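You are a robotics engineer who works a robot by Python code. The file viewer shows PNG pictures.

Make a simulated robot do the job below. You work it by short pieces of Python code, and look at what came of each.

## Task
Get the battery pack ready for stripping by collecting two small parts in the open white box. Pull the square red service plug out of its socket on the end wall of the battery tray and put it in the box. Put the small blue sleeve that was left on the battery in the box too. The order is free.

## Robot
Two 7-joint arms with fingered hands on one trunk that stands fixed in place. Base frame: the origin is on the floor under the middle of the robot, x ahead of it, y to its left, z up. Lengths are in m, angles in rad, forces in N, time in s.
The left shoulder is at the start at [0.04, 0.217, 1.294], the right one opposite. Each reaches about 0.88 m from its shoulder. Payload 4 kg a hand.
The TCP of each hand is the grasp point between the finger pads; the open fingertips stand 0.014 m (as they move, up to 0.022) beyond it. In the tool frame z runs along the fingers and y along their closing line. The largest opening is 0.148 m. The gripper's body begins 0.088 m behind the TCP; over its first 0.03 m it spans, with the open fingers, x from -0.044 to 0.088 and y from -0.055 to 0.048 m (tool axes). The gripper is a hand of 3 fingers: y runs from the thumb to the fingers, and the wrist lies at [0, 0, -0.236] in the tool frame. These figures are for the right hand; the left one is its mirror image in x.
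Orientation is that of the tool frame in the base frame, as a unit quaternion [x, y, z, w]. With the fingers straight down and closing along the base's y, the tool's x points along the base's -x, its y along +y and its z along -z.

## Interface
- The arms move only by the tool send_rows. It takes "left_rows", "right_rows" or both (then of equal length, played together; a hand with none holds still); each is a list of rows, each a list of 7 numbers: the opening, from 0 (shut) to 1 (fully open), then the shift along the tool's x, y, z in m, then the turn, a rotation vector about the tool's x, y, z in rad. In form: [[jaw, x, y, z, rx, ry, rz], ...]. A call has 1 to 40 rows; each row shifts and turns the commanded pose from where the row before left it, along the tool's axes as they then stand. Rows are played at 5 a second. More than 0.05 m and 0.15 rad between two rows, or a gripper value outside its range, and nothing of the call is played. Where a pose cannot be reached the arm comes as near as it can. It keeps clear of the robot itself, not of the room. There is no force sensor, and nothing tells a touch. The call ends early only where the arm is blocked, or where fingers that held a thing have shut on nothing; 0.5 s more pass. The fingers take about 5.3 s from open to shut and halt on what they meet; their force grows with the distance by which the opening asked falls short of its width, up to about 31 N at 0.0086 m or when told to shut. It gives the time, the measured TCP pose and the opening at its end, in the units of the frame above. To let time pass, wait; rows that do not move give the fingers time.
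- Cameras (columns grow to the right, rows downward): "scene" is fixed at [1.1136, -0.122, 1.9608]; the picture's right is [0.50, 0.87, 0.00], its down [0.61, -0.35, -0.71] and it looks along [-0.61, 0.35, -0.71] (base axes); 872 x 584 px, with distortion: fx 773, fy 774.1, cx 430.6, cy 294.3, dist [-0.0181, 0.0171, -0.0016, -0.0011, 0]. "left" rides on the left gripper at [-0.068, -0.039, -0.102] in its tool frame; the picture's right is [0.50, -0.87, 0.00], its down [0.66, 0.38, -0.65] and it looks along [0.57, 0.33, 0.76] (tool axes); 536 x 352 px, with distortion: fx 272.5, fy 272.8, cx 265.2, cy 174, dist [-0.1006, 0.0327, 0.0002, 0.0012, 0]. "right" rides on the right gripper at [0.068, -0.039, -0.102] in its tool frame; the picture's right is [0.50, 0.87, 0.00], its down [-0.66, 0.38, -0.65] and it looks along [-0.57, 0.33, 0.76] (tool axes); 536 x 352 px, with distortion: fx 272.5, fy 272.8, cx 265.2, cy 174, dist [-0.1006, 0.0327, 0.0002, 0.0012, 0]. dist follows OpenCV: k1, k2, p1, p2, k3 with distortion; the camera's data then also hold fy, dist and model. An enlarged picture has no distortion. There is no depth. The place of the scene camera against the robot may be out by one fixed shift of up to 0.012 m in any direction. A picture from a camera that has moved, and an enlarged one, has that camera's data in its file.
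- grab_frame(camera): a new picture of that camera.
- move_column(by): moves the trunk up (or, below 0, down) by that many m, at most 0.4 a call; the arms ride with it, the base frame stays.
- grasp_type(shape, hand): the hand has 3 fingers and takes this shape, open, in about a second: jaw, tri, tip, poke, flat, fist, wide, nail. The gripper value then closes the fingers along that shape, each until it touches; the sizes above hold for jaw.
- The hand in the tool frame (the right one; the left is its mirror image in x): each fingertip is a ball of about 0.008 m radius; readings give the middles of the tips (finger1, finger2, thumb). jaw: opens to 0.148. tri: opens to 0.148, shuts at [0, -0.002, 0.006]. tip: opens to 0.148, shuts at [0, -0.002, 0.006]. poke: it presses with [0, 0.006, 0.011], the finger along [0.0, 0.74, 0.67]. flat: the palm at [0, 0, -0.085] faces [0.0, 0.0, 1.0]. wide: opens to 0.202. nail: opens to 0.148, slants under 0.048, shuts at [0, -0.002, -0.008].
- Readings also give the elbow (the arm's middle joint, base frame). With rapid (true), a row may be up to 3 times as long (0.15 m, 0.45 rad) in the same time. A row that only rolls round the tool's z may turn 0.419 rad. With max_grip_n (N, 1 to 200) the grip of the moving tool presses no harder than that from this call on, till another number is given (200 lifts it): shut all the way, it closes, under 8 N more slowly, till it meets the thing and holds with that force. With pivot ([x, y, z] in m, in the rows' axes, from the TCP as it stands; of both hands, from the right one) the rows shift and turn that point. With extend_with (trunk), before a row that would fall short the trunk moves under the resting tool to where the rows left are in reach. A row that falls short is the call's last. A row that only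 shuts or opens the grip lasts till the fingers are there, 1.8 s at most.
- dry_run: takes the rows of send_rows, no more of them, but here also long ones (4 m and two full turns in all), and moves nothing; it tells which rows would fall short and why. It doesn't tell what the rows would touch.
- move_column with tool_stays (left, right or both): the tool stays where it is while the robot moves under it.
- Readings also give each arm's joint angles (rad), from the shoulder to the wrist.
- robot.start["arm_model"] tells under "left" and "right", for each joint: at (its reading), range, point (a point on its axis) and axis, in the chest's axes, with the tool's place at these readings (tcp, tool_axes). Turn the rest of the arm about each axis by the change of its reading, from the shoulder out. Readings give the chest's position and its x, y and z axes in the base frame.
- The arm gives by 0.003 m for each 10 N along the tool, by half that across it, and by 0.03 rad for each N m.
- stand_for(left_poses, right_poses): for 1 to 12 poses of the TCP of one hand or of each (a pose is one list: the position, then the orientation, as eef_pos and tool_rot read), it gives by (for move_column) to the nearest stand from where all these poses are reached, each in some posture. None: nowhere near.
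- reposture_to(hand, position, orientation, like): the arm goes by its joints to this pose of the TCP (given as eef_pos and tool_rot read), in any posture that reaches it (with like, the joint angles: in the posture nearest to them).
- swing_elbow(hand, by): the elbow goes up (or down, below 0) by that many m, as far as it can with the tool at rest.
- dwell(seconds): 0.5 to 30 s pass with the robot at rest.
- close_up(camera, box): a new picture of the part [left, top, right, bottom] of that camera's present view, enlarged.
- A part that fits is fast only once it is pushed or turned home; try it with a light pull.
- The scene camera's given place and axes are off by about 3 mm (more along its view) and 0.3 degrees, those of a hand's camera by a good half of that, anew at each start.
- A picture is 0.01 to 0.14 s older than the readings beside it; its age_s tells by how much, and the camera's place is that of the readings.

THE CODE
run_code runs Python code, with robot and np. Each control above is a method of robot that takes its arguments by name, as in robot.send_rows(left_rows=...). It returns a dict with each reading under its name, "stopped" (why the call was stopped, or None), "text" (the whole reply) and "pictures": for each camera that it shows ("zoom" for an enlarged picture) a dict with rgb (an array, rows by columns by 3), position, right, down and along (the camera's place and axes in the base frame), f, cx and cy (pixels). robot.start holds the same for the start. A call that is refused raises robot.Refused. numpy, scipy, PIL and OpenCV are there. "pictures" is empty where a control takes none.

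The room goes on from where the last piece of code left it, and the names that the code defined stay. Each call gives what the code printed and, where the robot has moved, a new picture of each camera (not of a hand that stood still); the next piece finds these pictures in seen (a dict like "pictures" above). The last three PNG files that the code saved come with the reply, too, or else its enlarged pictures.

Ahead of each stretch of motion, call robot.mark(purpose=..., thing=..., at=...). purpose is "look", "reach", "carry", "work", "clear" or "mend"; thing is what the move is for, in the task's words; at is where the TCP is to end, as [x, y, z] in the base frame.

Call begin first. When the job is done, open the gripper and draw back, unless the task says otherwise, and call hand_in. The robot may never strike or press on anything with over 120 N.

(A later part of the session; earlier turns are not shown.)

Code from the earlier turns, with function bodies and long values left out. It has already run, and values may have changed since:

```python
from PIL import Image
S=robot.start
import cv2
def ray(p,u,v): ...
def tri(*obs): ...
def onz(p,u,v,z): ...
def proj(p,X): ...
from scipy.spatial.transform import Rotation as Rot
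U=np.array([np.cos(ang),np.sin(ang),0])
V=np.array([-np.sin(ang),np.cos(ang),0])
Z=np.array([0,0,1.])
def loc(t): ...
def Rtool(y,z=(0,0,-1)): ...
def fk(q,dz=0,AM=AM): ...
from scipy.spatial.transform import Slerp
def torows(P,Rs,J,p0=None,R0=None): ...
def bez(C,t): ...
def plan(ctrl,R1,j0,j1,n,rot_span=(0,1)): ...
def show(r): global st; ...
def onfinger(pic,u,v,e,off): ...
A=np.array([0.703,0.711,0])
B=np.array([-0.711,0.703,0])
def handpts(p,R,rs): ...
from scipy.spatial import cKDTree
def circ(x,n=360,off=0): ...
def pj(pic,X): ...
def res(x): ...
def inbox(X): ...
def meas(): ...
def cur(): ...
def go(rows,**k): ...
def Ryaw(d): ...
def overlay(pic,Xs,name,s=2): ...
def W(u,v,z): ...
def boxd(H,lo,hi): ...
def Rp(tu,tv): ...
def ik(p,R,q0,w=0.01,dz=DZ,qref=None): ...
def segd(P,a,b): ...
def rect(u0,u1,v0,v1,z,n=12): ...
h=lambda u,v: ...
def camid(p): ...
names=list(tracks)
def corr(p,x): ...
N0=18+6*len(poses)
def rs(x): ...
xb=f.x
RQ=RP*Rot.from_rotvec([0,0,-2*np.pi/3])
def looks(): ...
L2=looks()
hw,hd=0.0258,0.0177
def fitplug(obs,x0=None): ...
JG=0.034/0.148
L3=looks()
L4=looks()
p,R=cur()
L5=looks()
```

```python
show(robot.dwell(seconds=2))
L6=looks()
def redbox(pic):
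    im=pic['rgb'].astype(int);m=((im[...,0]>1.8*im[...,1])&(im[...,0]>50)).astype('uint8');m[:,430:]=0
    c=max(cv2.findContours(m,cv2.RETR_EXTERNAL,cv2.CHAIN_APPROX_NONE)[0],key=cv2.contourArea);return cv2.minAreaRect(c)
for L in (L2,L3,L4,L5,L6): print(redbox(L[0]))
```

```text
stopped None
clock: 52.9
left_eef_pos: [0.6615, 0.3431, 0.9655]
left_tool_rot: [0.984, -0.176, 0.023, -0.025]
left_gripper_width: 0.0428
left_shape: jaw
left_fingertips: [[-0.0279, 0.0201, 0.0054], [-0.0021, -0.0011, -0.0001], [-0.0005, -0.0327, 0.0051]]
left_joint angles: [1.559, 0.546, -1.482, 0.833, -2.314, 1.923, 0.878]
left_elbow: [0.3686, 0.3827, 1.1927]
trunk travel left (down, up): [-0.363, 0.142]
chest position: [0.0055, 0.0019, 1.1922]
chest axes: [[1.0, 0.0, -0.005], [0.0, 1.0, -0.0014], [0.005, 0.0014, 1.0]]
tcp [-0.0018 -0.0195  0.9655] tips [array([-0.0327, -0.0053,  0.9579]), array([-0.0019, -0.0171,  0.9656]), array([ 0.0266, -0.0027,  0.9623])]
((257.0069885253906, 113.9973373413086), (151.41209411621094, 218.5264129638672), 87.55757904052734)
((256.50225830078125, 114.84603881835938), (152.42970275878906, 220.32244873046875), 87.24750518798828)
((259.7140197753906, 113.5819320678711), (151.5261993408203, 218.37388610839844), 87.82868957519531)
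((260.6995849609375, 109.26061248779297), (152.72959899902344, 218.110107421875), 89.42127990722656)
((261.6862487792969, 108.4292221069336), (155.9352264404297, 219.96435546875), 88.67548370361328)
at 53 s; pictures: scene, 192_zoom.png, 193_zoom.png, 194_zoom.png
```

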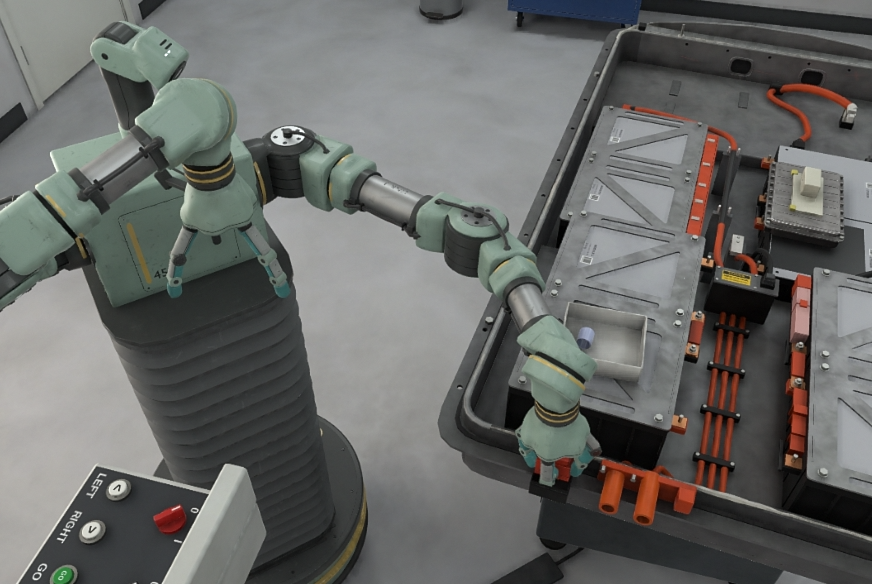

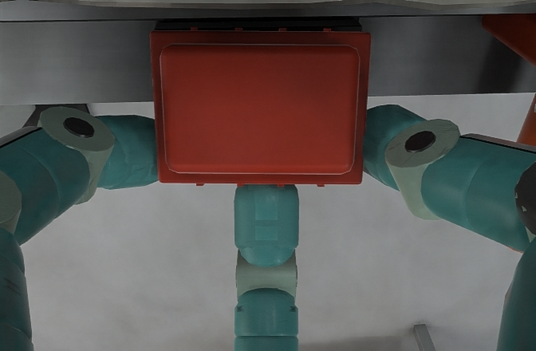

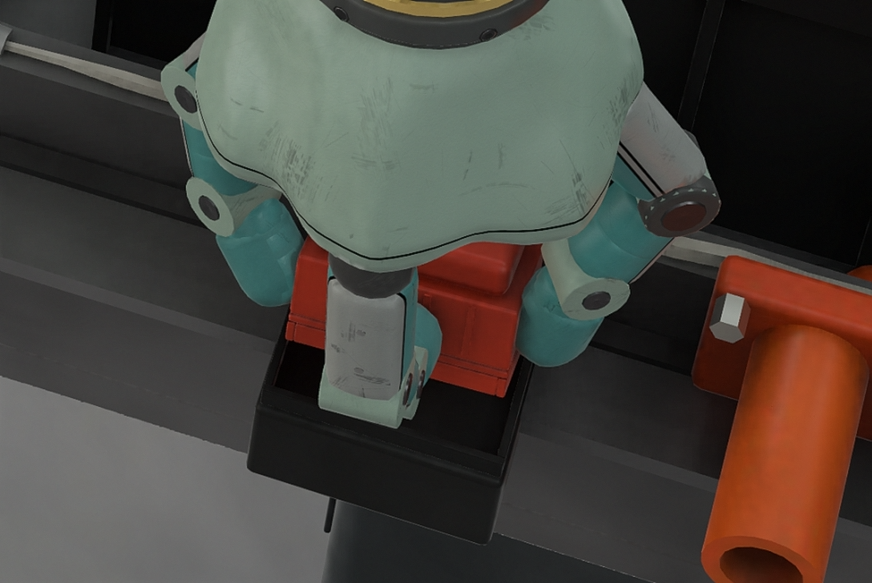

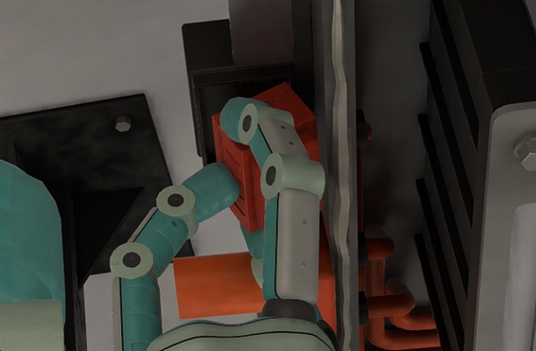

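```python
a_,b_,c_=L6
xp,Rm=fitplug([(a_,(-1,1,0),(150,31)),(a_,(1,1,0),(371,32)),(a_,(-1,-1,0),(159,183)),(a_,(1,-1,0),(362,184)),(b_,(1,-1,0),(519,308)),(b_,(1,-1,1),(503,396)),(b_,(-1,-1,1),(286,339)),(c_,(-1,1,1),(283,82)),(c_,(-1,1,0),(312,113)),(c_,(-1,-1,1),(211,115))])
p,R=meas()
g=np.array([[a*hw,b*hd,c] for a in np.linspace(-1,1,7) for b in np.linspace(-1,1,5) for c in (0,-0.011,-0.022)])
PLG=R.inv().apply(xp[:3]+Rm.apply(g)-p);Rrel=R.inv()*Rm
zb2=robot.close_up(camera='scene',box=[535,292,670,392])['pictures']['zoom']
BCs=np.array([xb[N0+3*names.index(n):][:3] for n in ('bx1','bx2','bx4','bx3')]);BC=BCs.mean(0);print(BC)
rim=np.vstack([np.linspace(BCs[i],BCs[(i+1)%4],80) for i in range(4)])
KT=cKDTree(np.vstack([rim-[0,0,h_] for h_ in np.arange(0,0.033,0.003)]))
im=zb2['rgb'].astype(int);m=(im[...,2]-im[...,0]>14)&(im[...,2]-im[...,1]>12);m[:120]=0;m[450:]=0;m[:,:220]=0;m[:,600:]=0
vv,uu=np.nonzero(m);SB=onz(corr(zb2,xb),uu.mean(),vv.mean(),1.034);print(uu.mean(),vv.mean(),inbox(SB))
overlay(corr(zb2,xb),list(rim[::4])+[SB],'ov.png',1)
```

```text
top centre [-0.0039  0.0084  0.9644] rot [-23.466   -6.2428  -0.8043] h 0.021988220077995245 res [-0.3 -0.9  0.8 -1.  -0.  -1.   0.4 -0.4 -1.7  0.7 -0.2 -0.7 -0.7  0.7 -0.3  0.6 -0.4  1.3 -1.2  0.7 -0.2]
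tips in plug [array([-0.0294, -0.0111, -0.0084]), array([ 0.002 , -0.0238, -0.0093]), array([ 0.03  , -0.0083, -0.0096])]
[0.5378 0.5256 1.0532]
338.5047902641119 259.6910926980839 [-0.0264  0.0048  1.034 ]
at 53 s; pictures: ov.png
```

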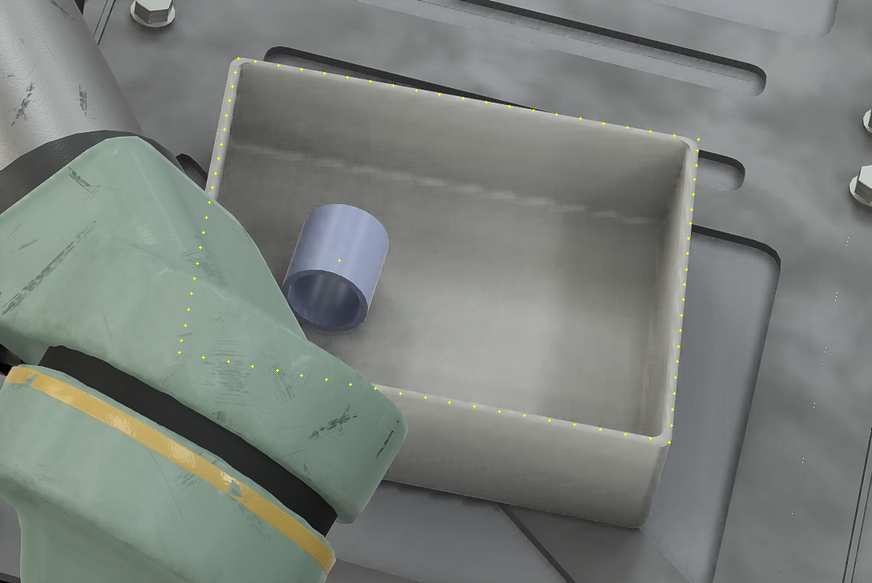

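```python
SB=onz(corr(zb2,xb),336,267,1.034);print(inbox(SB))
def sdist(H):
    d=H-SB;ax=np.abs(d@B)-0.013;rad=np.hypot(d@A,d[:,2])-0.012;return np.hypot(np.maximum(ax,0),np.maximum(rad,0)).min()
FZ=1.022
Rlevel=Rot.from_matrix(np.c_[U,V,Z])*Rrel.inv()
res_=[]
for fr in (0.0,0.3,0.6):
    R1=Slerp([0,1],Rot.concatenate([RQ,Rlevel]))(fr)
    for dy in (-100,-85,-70,-55,-40,-25,0,25,50,75,95):
        R2=Rot.from_rotvec(np.radians(dy)*Z)*R1
        G_=R2.apply(PLG);z=FZ+0.002-G_[:,2].min()
        H0=np.vstack([handpts(np.zeros(3),R2,rs_) for rs_ in ([0.034,0.004,0.033],[0.038,0.02,0.038],[0.042,0.042,0.042])])
        c0=G_.mean(0);best=None
        for a in np.arange(0,0.04,0.002):
            for b in np.arange(-0.03,0.031,0.002):
                t=np.r_[(BC+a*A+b*B-c0)[:2],z]
                cl=(KT.query(H0+t)[0].min()-0.0105,sdist(H0+t)-0.009,KT.query(G_+t)[0].min()-0.0015,sdist(G_+t))
                if best is None or min(cl)>best[0]: best=(min(cl),a,b,cl,t)
        wr=best[4]-0.236*R2.apply(Z)
        print(fr,dy,np.round(best[:3],4),np.round(best[3],4),best[4],'reach',round(np.linalg.norm(wr-[0.042,0.217,1.193]),3))
        res_.append((fr,dy,R2,best))
```

```text
[-0.0268  0.0019  1.034 ]
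0.0 -100 [-0.0007  0.03    0.006 ] [-0.0007 -0.0005  0.006   0.0199] [0.5347 0.5386 1.0549] reach 0.598
0.0 -85 [-0.0026  0.028  -0.004 ] [ 0.0016 -0.0026  0.0134  0.0225] [0.5444 0.5254 1.0549] reach 0.594
0.0 -70 [ 0.0022  0.032  -0.004 ] [0.0027 0.0022 0.0037 0.0206] [0.5522 0.5247 1.0549] reach 0.596
0.0 -55 [ 0.0069  0.024  -0.002 ] [0.0084 0.0069 0.0077 0.0087] [0.551  0.5183 1.0549] reach 0.588
0.0 -40 [0.0029 0.02   0.008 ] [0.0036 0.0072 0.0099 0.0029] [0.5472 0.5219 1.0549] reach 0.584
0.0 -25 [0.0016 0.012  0.022 ] [0.0016 0.0034 0.0022 0.0019] [0.5377 0.5271 1.0549] reach 0.577
0.0 0 [0.0004 0.012  0.028 ] [0.0012 0.0013 0.0044 0.0004] [0.5423 0.5364 1.0549] reach 0.585
0.0 25 [-0.0031  0.018   0.03  ] [-0.0021 -0.0031  0.0004  0.0117] [0.5509 0.5504 1.0549] reach 0.602
0.0 50 [0.    0.002 0.004] [0.     0.0018 0.0185 0.    ] [0.56   0.5308 1.0549] reach 0.605
0.0 75 [-0.0047  0.008   0.012 ] [-0.0047  0.01    0.0122  0.    ] [0.5559 0.5506 1.0549] reach 0.618
0.0 95 [-0.0045  0.004  -0.008 ] [-0.0045  0.0209  0.0199  0.0028] [0.5623 0.5402 1.0549] reach 0.624
0.3 -100 [-0.002  0.038  0.006] [-0.0012 -0.002  -0.001   0.0268] [0.5396 0.5433 1.0495] reach 0.574
0.3 -85 [-0.0067  0.03   -0.03  ] [-0.0067  0.0109 -0.0012  0.0249] [0.5637 0.5074 1.0495] reach 0.574
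0.3 -70 [ 0.0003  0.036  -0.004 ] [0.0003 0.0003 0.0008 0.025 ] [0.5548 0.5263 1.0495] reach 0.577
0.3 -55 [0.0044 0.028  0.    ] [0.0045 0.0048 0.0044 0.0128] [0.5524 0.5213 1.0495] reach 0.575
0.3 -40 [0.0015 0.022  0.014 ] [0.0016 0.0015 0.0081 0.0056] [0.5447 0.5264 1.0495] reach 0.575
0.3 -25 [0.0007 0.016  0.024 ] [0.0007 0.0027 0.0007 0.0046] [0.5398 0.5303 1.0495] reach 0.579
0.3 0 [-0.0033  0.006   0.03  ] [-0.0033  0.0018  0.0029  0.    ] [0.5377 0.5329 1.0495] reach 0.591
0.3 25 [-0.0045  0.018   0.03  ] [-0.0045 -0.004  -0.0002  0.0113] [0.5522 0.5503 1.0495] reach 0.624
0.3 50 [-0.0037  0.      0.008 ] [-0.0037 -0.0025  0.015   0.    ] [0.5569 0.5326 1.0495] reach 0.631
0.3 75 [-0.0085  0.038  -0.03  ] [-0.0085  0.0598 -0.0005  0.0377] [0.6077 0.5433 1.0495] reach 0.687
0.3 95 [-0.0078  0.038  -0.012 ] [-0.0078  0.0497  0.0041  0.0346] [0.5896 0.5627 1.0495] reach 0.684
0.6 -100 [-0.0036  0.038   0.008 ] [-0.0036 -0.0031 -0.0002  0.0273] [0.5376 0.5441 1.0438] reach 0.543
0.6 -85 [-0.0066  0.032  -0.03  ] [-0.0066  0.011  -0.0011  0.028 ] [0.5648 0.5081 1.0438] reach 0.549
0.6 -70 [-0.0026  0.032  -0.004 ] [-0.0026 -0.0023  0.0051  0.0221] [0.5519 0.5226 1.0438] reach 0.551
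0.6 -55 [0.0024 0.028  0.002 ] [0.0032 0.0024 0.005  0.0139] [0.5511 0.5219 1.0438] reach 0.559
0.6 -40 [-0.0009  0.022   0.016 ] [-0.0009 -0.0008  0.0068  0.0082] [0.5436 0.527  1.0438] reach 0.567
0.6 -25 [-0.0027  0.014   0.028 ] [-0.0027 -0.0022 -0.0007  0.0071] [0.536  0.5311 1.0438] reach 0.576
0.6 0 [-0.0084  0.01   -0.03  ] [-0.0084  0.0095  0.0033  0.001 ] [0.5839 0.4932 1.0438] reach 0.628
0.6 25 [-0.0065  0.016   0.03  ] [-0.0061 -0.0065 -0.0007  0.0095] [0.5516 0.5488 1.0438] reach 0.644
0.6 50 [-0.009  0.004  0.   ] [-0.009   0.006   0.0234  0.    ] [0.5662 0.5302 1.0438] reach 0.665
0.6 75 [-0.0086  0.038  -0.03  ] [-0.0086  0.06   -0.0006  0.0385] [0.6083 0.5439 1.0438] reach 0.715
0.6 95 [-0.0078  0.038  -0.012 ] [-0.0078  0.0496  0.005   0.0353] [0.59   0.5634 1.0438] reach 0.709
at 53 s; pictures: none, as the robot has not moved
```

```python
RB=Rot.from_rotvec(np.radians(-55)*Z)*Slerp([0,1],Rot.concatenate([RQ,Rlevel]))(0.15)
TB=np.array([0.5517,0.5198,1.052])
robot.mark(purpose='carry',thing='square red service plug',at=list(TB))
p,R=cur()
P,Rs,J=plan([np.r_[p[:2],1.06],np.r_[p[:2],1.14],np.r_[TB[:2],1.13],np.r_[TB[:2],1.14],np.r_[TB[:2],1.092]],RB,JG,JG,20,rot_span=(0.25,0.97))
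print(np.array([loc((a,0))[0] for a in P]))
rows=torows(P,Rs,J)
d=robot.dry_run(left_rows=rows);print(d['text'])
if 'every row is in reach' in d['text']:
    r=go(rows)
    L7=robot.close_up(camera='left',box=[120,40,410,240])['pictures']['zoom'];print(redbox(L7))
    pl=robot.grab_frame(camera='left')['pictures']['left'];overlay(pl,list(rim[::4])+[SB],'ov.png')
    zz=robot.close_up(camera='scene',box=[520,270,700,390])['pictures']['zoom'];Image.fromarray(zz['rgb']).save('a.png')
    zz=robot.close_up(camera='right',box=[365,215,455,305])['pictures']['zoom'];Image.fromarray(zz['rgb']).save('b.png')
```

```text
[[-0.002  -0.0192  0.9684]
 [-0.002  -0.0192  0.9753]
 [-0.002  -0.019   0.9861]
 [-0.0019 -0.0184  1.0004]
 [-0.0016 -0.0165  1.0176]
 [-0.001  -0.0121  1.0368]
 [ 0.0002 -0.0037  1.0568]
 [ 0.0021  0.0097  1.0756]
 [ 0.0046  0.0276  1.0916]
 [ 0.0076  0.0487  1.1042]
 [ 0.0107  0.0713  1.1136]
 [ 0.014   0.0944  1.1202]
 [ 0.0172  0.117   1.1243]
 [ 0.0202  0.1385  1.1263]
 [ 0.023   0.1581  1.1257]
 [ 0.0253  0.1746  1.1217]
 [ 0.0267  0.1844  1.1119]
 [ 0.027   0.1864  1.1013]
 [ 0.027   0.1866  1.0944]
 [ 0.027   0.1866  1.092 ]]
every row is in reach
left fingertips at the last pose, as now bent (base frame): [[0.524, 0.542, 1.087], [0.552, 0.522, 1.092], [0.585, 0.529, 1.09]]
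stopped None
clock: 57.2
left_eef_pos: [0.5515, 0.5197, 1.0925]
left_tool_rot: [0.794, -0.607, 0.013, -0.036]
left_gripper_width: 0.0428
left_shape: jaw
left_fingertips: [[-0.0291, 0.0209, 0.0053], [-0.0021, -0.0011, -0.0001], [-0.0005, -0.0327, 0.0051]]
left_joint angles: [1.962, 0.967, -1.801, 1.063, -2.185, 2.089, -0.372]
left_elbow: [0.2579, 0.5018, 1.2754]
left joints allow a turn about the tool's z of: [2.618, -3.665]
trunk travel left (down, up): [-0.363, 0.142]
chest position: [0.0045, 0.0025, 1.1934]
chest axes: [[1.0, 0.0, -0.0043], [0.0, 1.0, -0.0022], [0.0043, 0.0022, 1.0]]
cmd [0.5517 0.5198 1.092 ] err [-0.0002 -0.0001  0.0005] [-0.004   0.0026  0.0072]
((259.92510986328125, 106.44403076171875), (221.0782012939453, 157.9844207763672), 1.2453641891479492)
at 57 s; pictures: scene, left, ov.png, a.png, b.png
```

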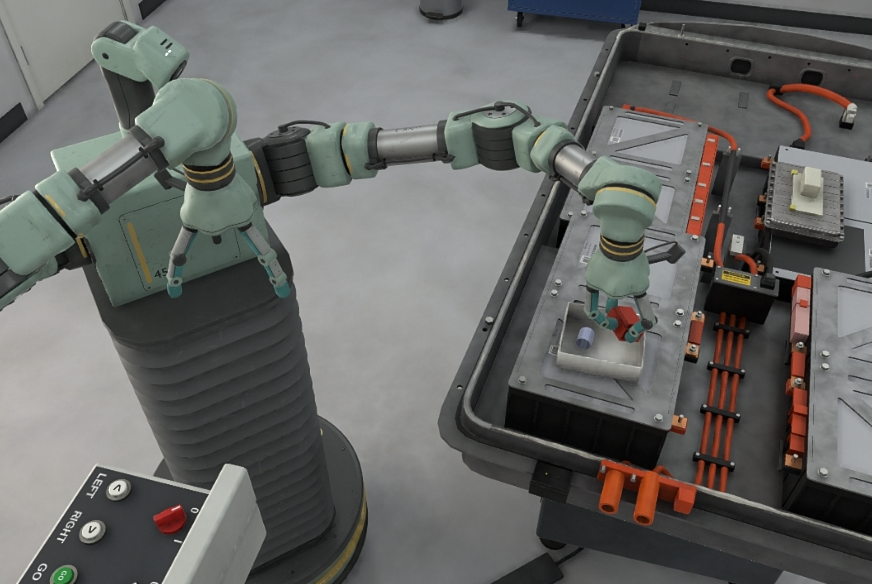

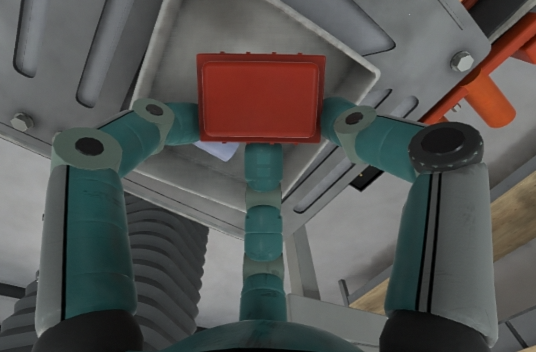

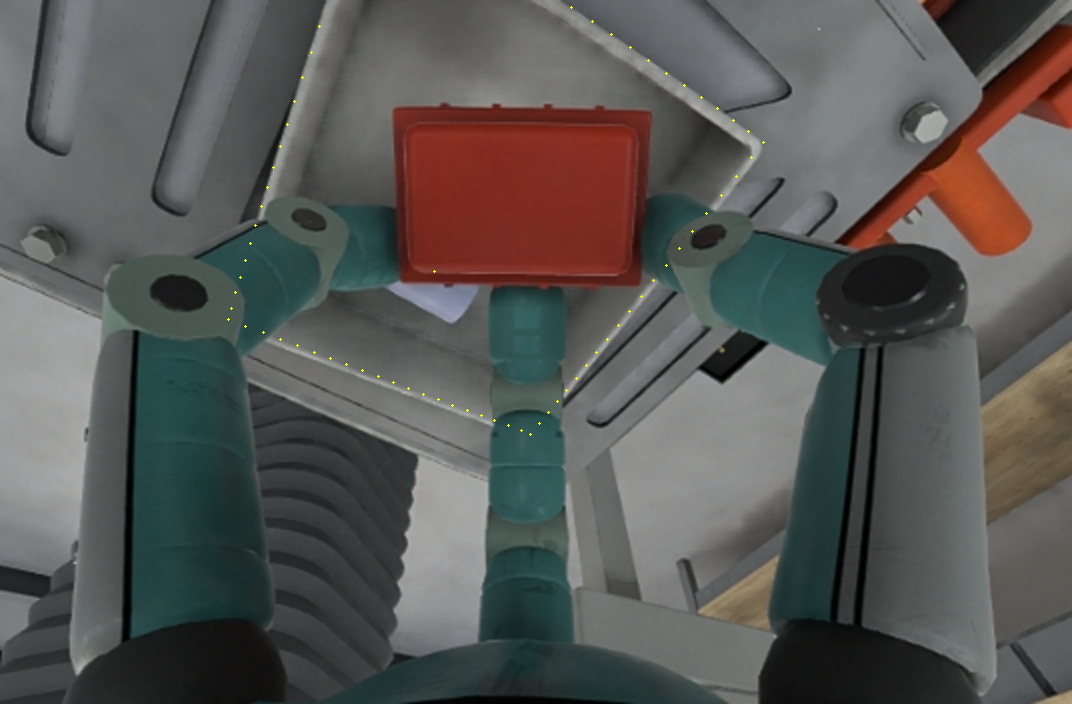

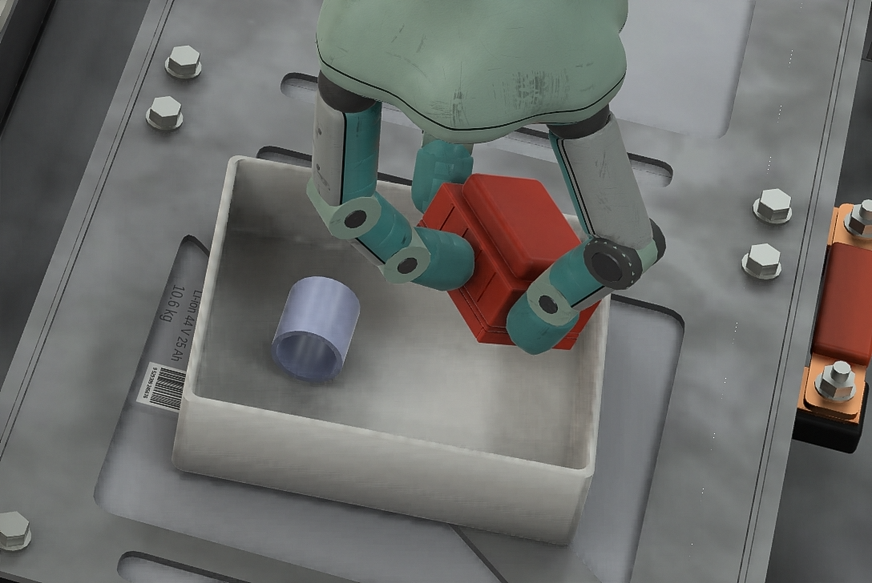

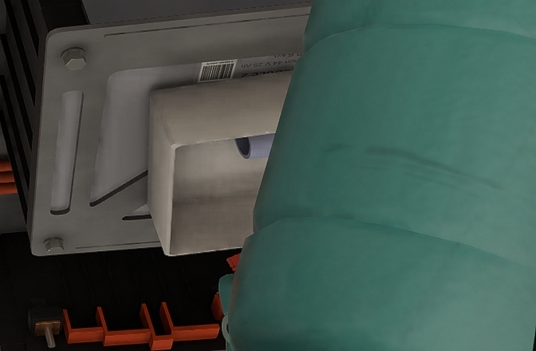

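```python
TB=np.array([0.5512,0.5195,1.0495]);print((RB.apply(PLG)+TB)[:,2].min())
robot.mark(purpose='carry',thing='square red service plug',at=list(TB))
r=go(torows(*plan([TB],RB,JG,JG,6)))
if not r['stopped']:
    robot.mark(purpose='clear',thing='square red service plug',at=[0.48,0.48,1.19])
    JR=0.066/0.148
    r=go([[JR,0,0,0,0,0,0]])
zz=robot.close_up(camera='scene',box=[520,270,700,390])['pictures']['zoom']
```

```text
1.0212345382318537
stopped None
clock: 58.7
left_eef_pos: [0.5505, 0.5196, 1.0495]
left_tool_rot: [0.794, -0.607, 0.014, -0.037]
left_gripper_width: 0.0428
left_shape: jaw
left_fingertips: [[-0.0291, 0.0209, 0.0053], [-0.0021, -0.0011, -0.0001], [-0.0005, -0.0327, 0.0051]]
left_joint angles: [1.862, 1.005, -1.758, 1.129, -2.166, 1.991, -0.283]
left_elbow: [0.2521, 0.5098, 1.2499]
left joints allow a turn about the tool's z of: [2.793, -3.491]
trunk travel left (down, up): [-0.363, 0.142]
chest position: [0.0044, 0.0025, 1.1934]
chest axes: [[1.0, 0.0, -0.0043], [0.0, 1.0, -0.0022], [0.0043, 0.0022, 1.0]]
cmd [0.5512 0.5195 1.0495] err [-0.0007  0.0001  0.    ] [-0.0037 -0.0002  0.0071]
stopped None
clock: 60.4
left_eef_pos: [0.551, 0.5191, 1.0497]
left_tool_rot: [0.791, -0.611, 0.014, -0.037]
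left_gripper_width: 0.0668
left_shape: jaw
left_fingertips: [[-0.0357, 0.0205, 0.0062], [0.0346, 0.0197, 0.0059], [0.0001, -0.0409, 0.0064]]
left_joint angles: [1.862, 1.004, -1.759, 1.126, -2.164, 1.991, -0.291]
left_elbow: [0.2521, 0.5098, 1.2499]
left joints allow a turn about the tool's z of: [2.793, -3.491]
trunk travel left (down, up): [-0.363, 0.142]
chest position: [0.0043, 0.0024, 1.1934]
chest axes: [[1.0, 0.0, -0.0042], [0.0, 1.0, -0.0021], [0.0042, 0.0021, 1.0]]
cmd [0.5512 0.5195 1.0495] err [-0.0002 -0.0004  0.0002] [-0.0033 -0.     -0.0029]
at 60 s; pictures: scene, left, 206_zoom.png
```

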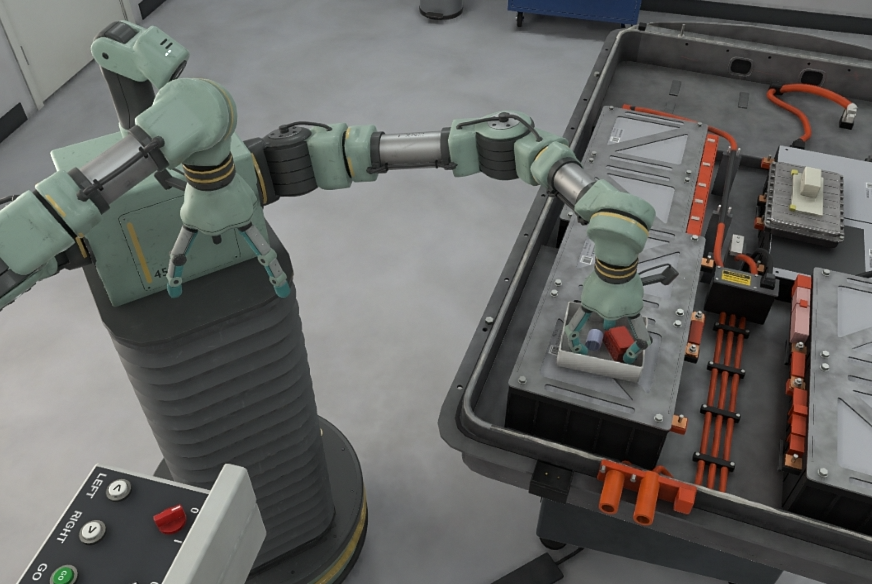

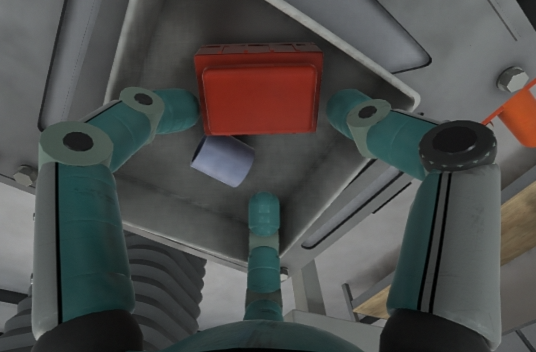

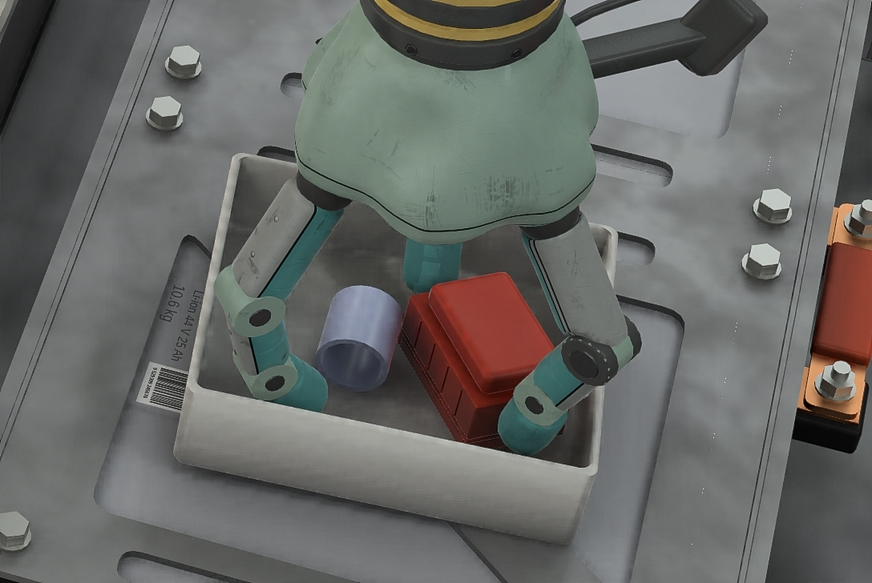

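```python
pe=np.array([0.44,0.45,1.18])
robot.mark(purpose='clear',thing='square red service plug',at=list(pe))
p,R=cur()
P,Rs,J=plan([np.r_[p[:2],1.11],np.r_[p[:2],1.14],np.r_[p[:2]-[0.02,0.01],1.17],pe],RB,JR,JR,16)
J=np.interp(np.arange(16),[4,15],[JR,1.0])
rows=torows(P,Rs,J)
d=robot.dry_run(left_rows=rows);print(d['text'])
if 'every row is in reach' in d['text']: r=go(rows)
zf=robot.close_up(camera='scene',box=[535,292,670,392])['pictures']['zoom']
overlay(corr(zf,xb),list(rim[::4]),'ov.png',1)
zg=robot.close_up(camera='scene',box=[500,420,720,560])['pictures']['zoom'];Image.fromarray(zg['rgb']).save('a.png')
now=robot.grab_frame(camera='scene')['pictures']['scene']['rgb']
Image.fromarray(np.clip(np.abs(now.astype(int)-S['pictures']['scene']['rgb'].astype(int))*3,0,255).astype('uint8')).save('diff.png')
```

```text
every row is in reach
left fingertips at the last pose, as now bent (base frame): [[0.411, 0.48, 1.174], [0.43, 0.411, 1.172], [0.48, 0.461, 1.177]]
stopped None
clock: 64.0
left_eef_pos: [0.4387, 0.4494, 1.1806]
left_tool_rot: [0.791, -0.611, 0.014, -0.037]
left_gripper_width: 0.1476
left_shape: jaw
left_fingertips: [[-0.0707, 0.0406, 0.0051], [0.0712, 0.0411, 0.0057], [0.0002, -0.0815, 0.0057]]
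left_joint angles: [2.306, 1.129, -1.857, 1.611, -2.251, 2.435, -0.206]
left_elbow: [0.1779, 0.5349, 1.3128]
left joints allow a turn about the tool's z of: [2.967, -3.491]
trunk travel left (down, up): [-0.363, 0.142]
chest position: [0.0034, 0.0027, 1.1935]
chest axes: [[1.0, 0.0, -0.0038], [0.0, 1.0, -0.002], [0.0038, 0.002, 1.0]]
cmd [0.44 0.45 1.18] err [-0.0013 -0.0006  0.0006] [-0.0033 -0.     -0.0029]
at 64 s; pictures: scene, left, ov.png, a.png, diff.png
```

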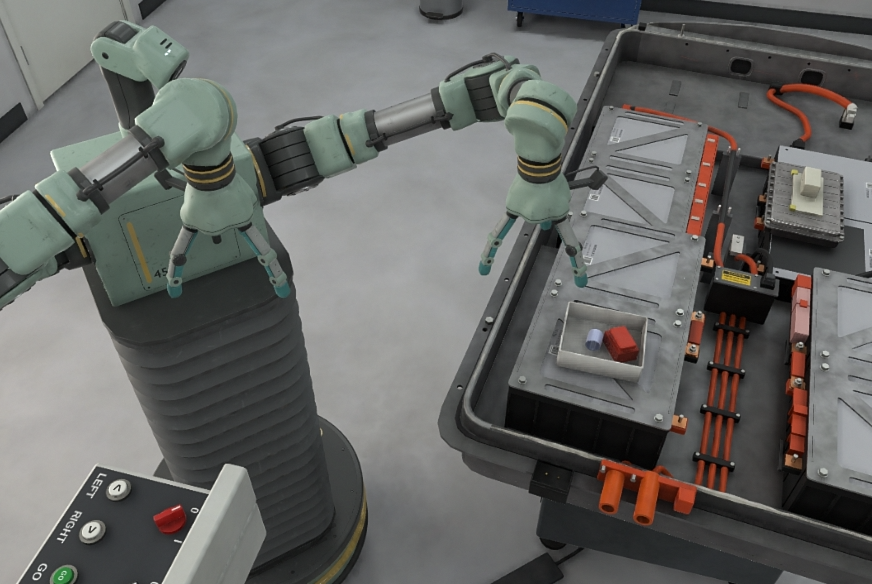

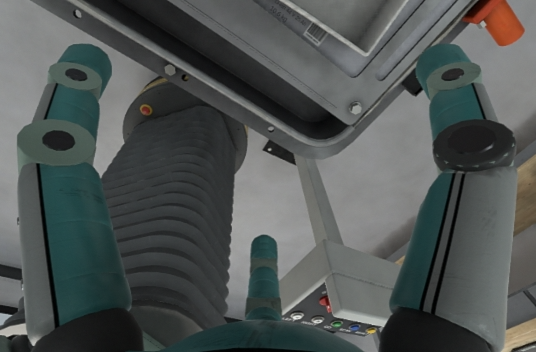

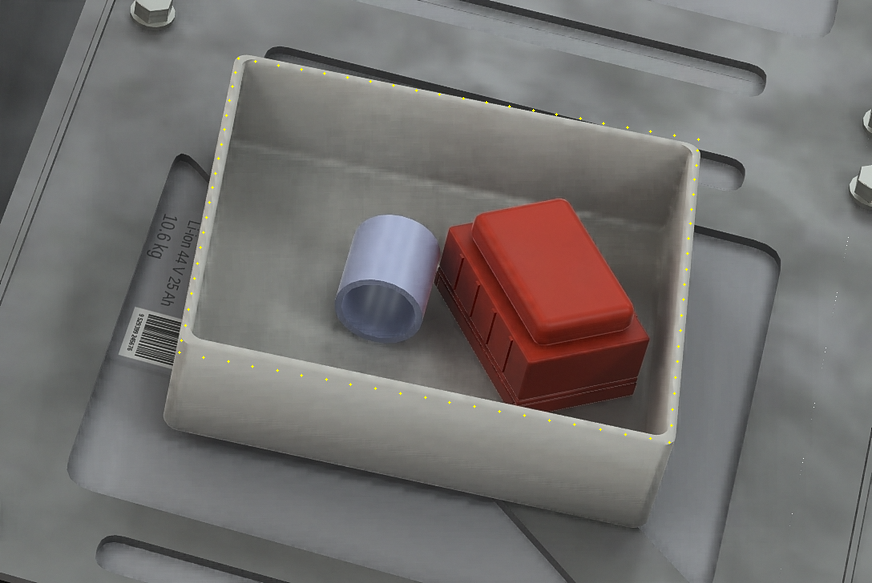

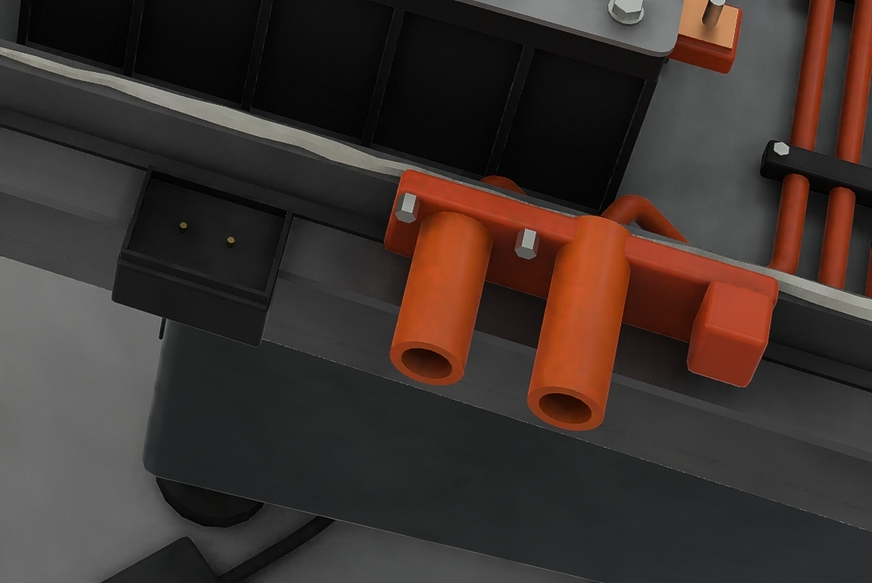

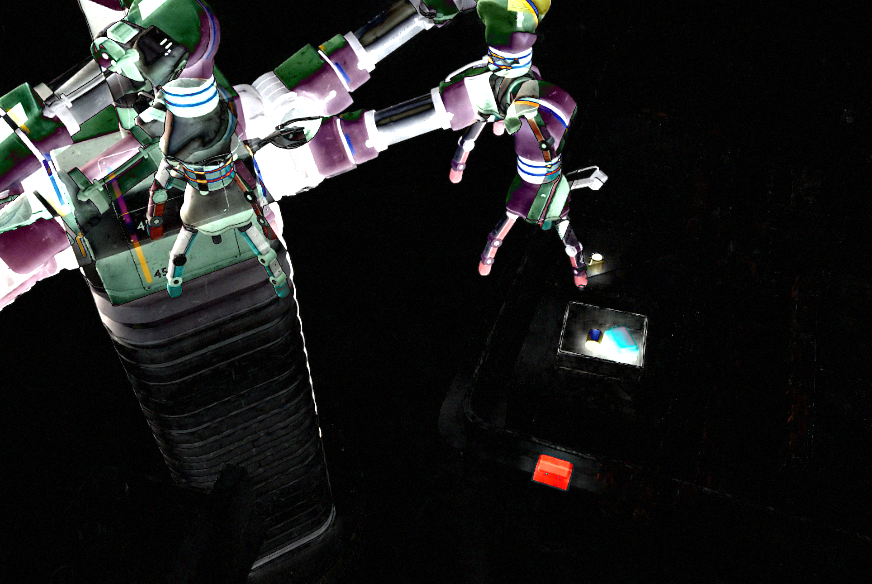

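Request:
hand_in()

```text
Handed in.
```

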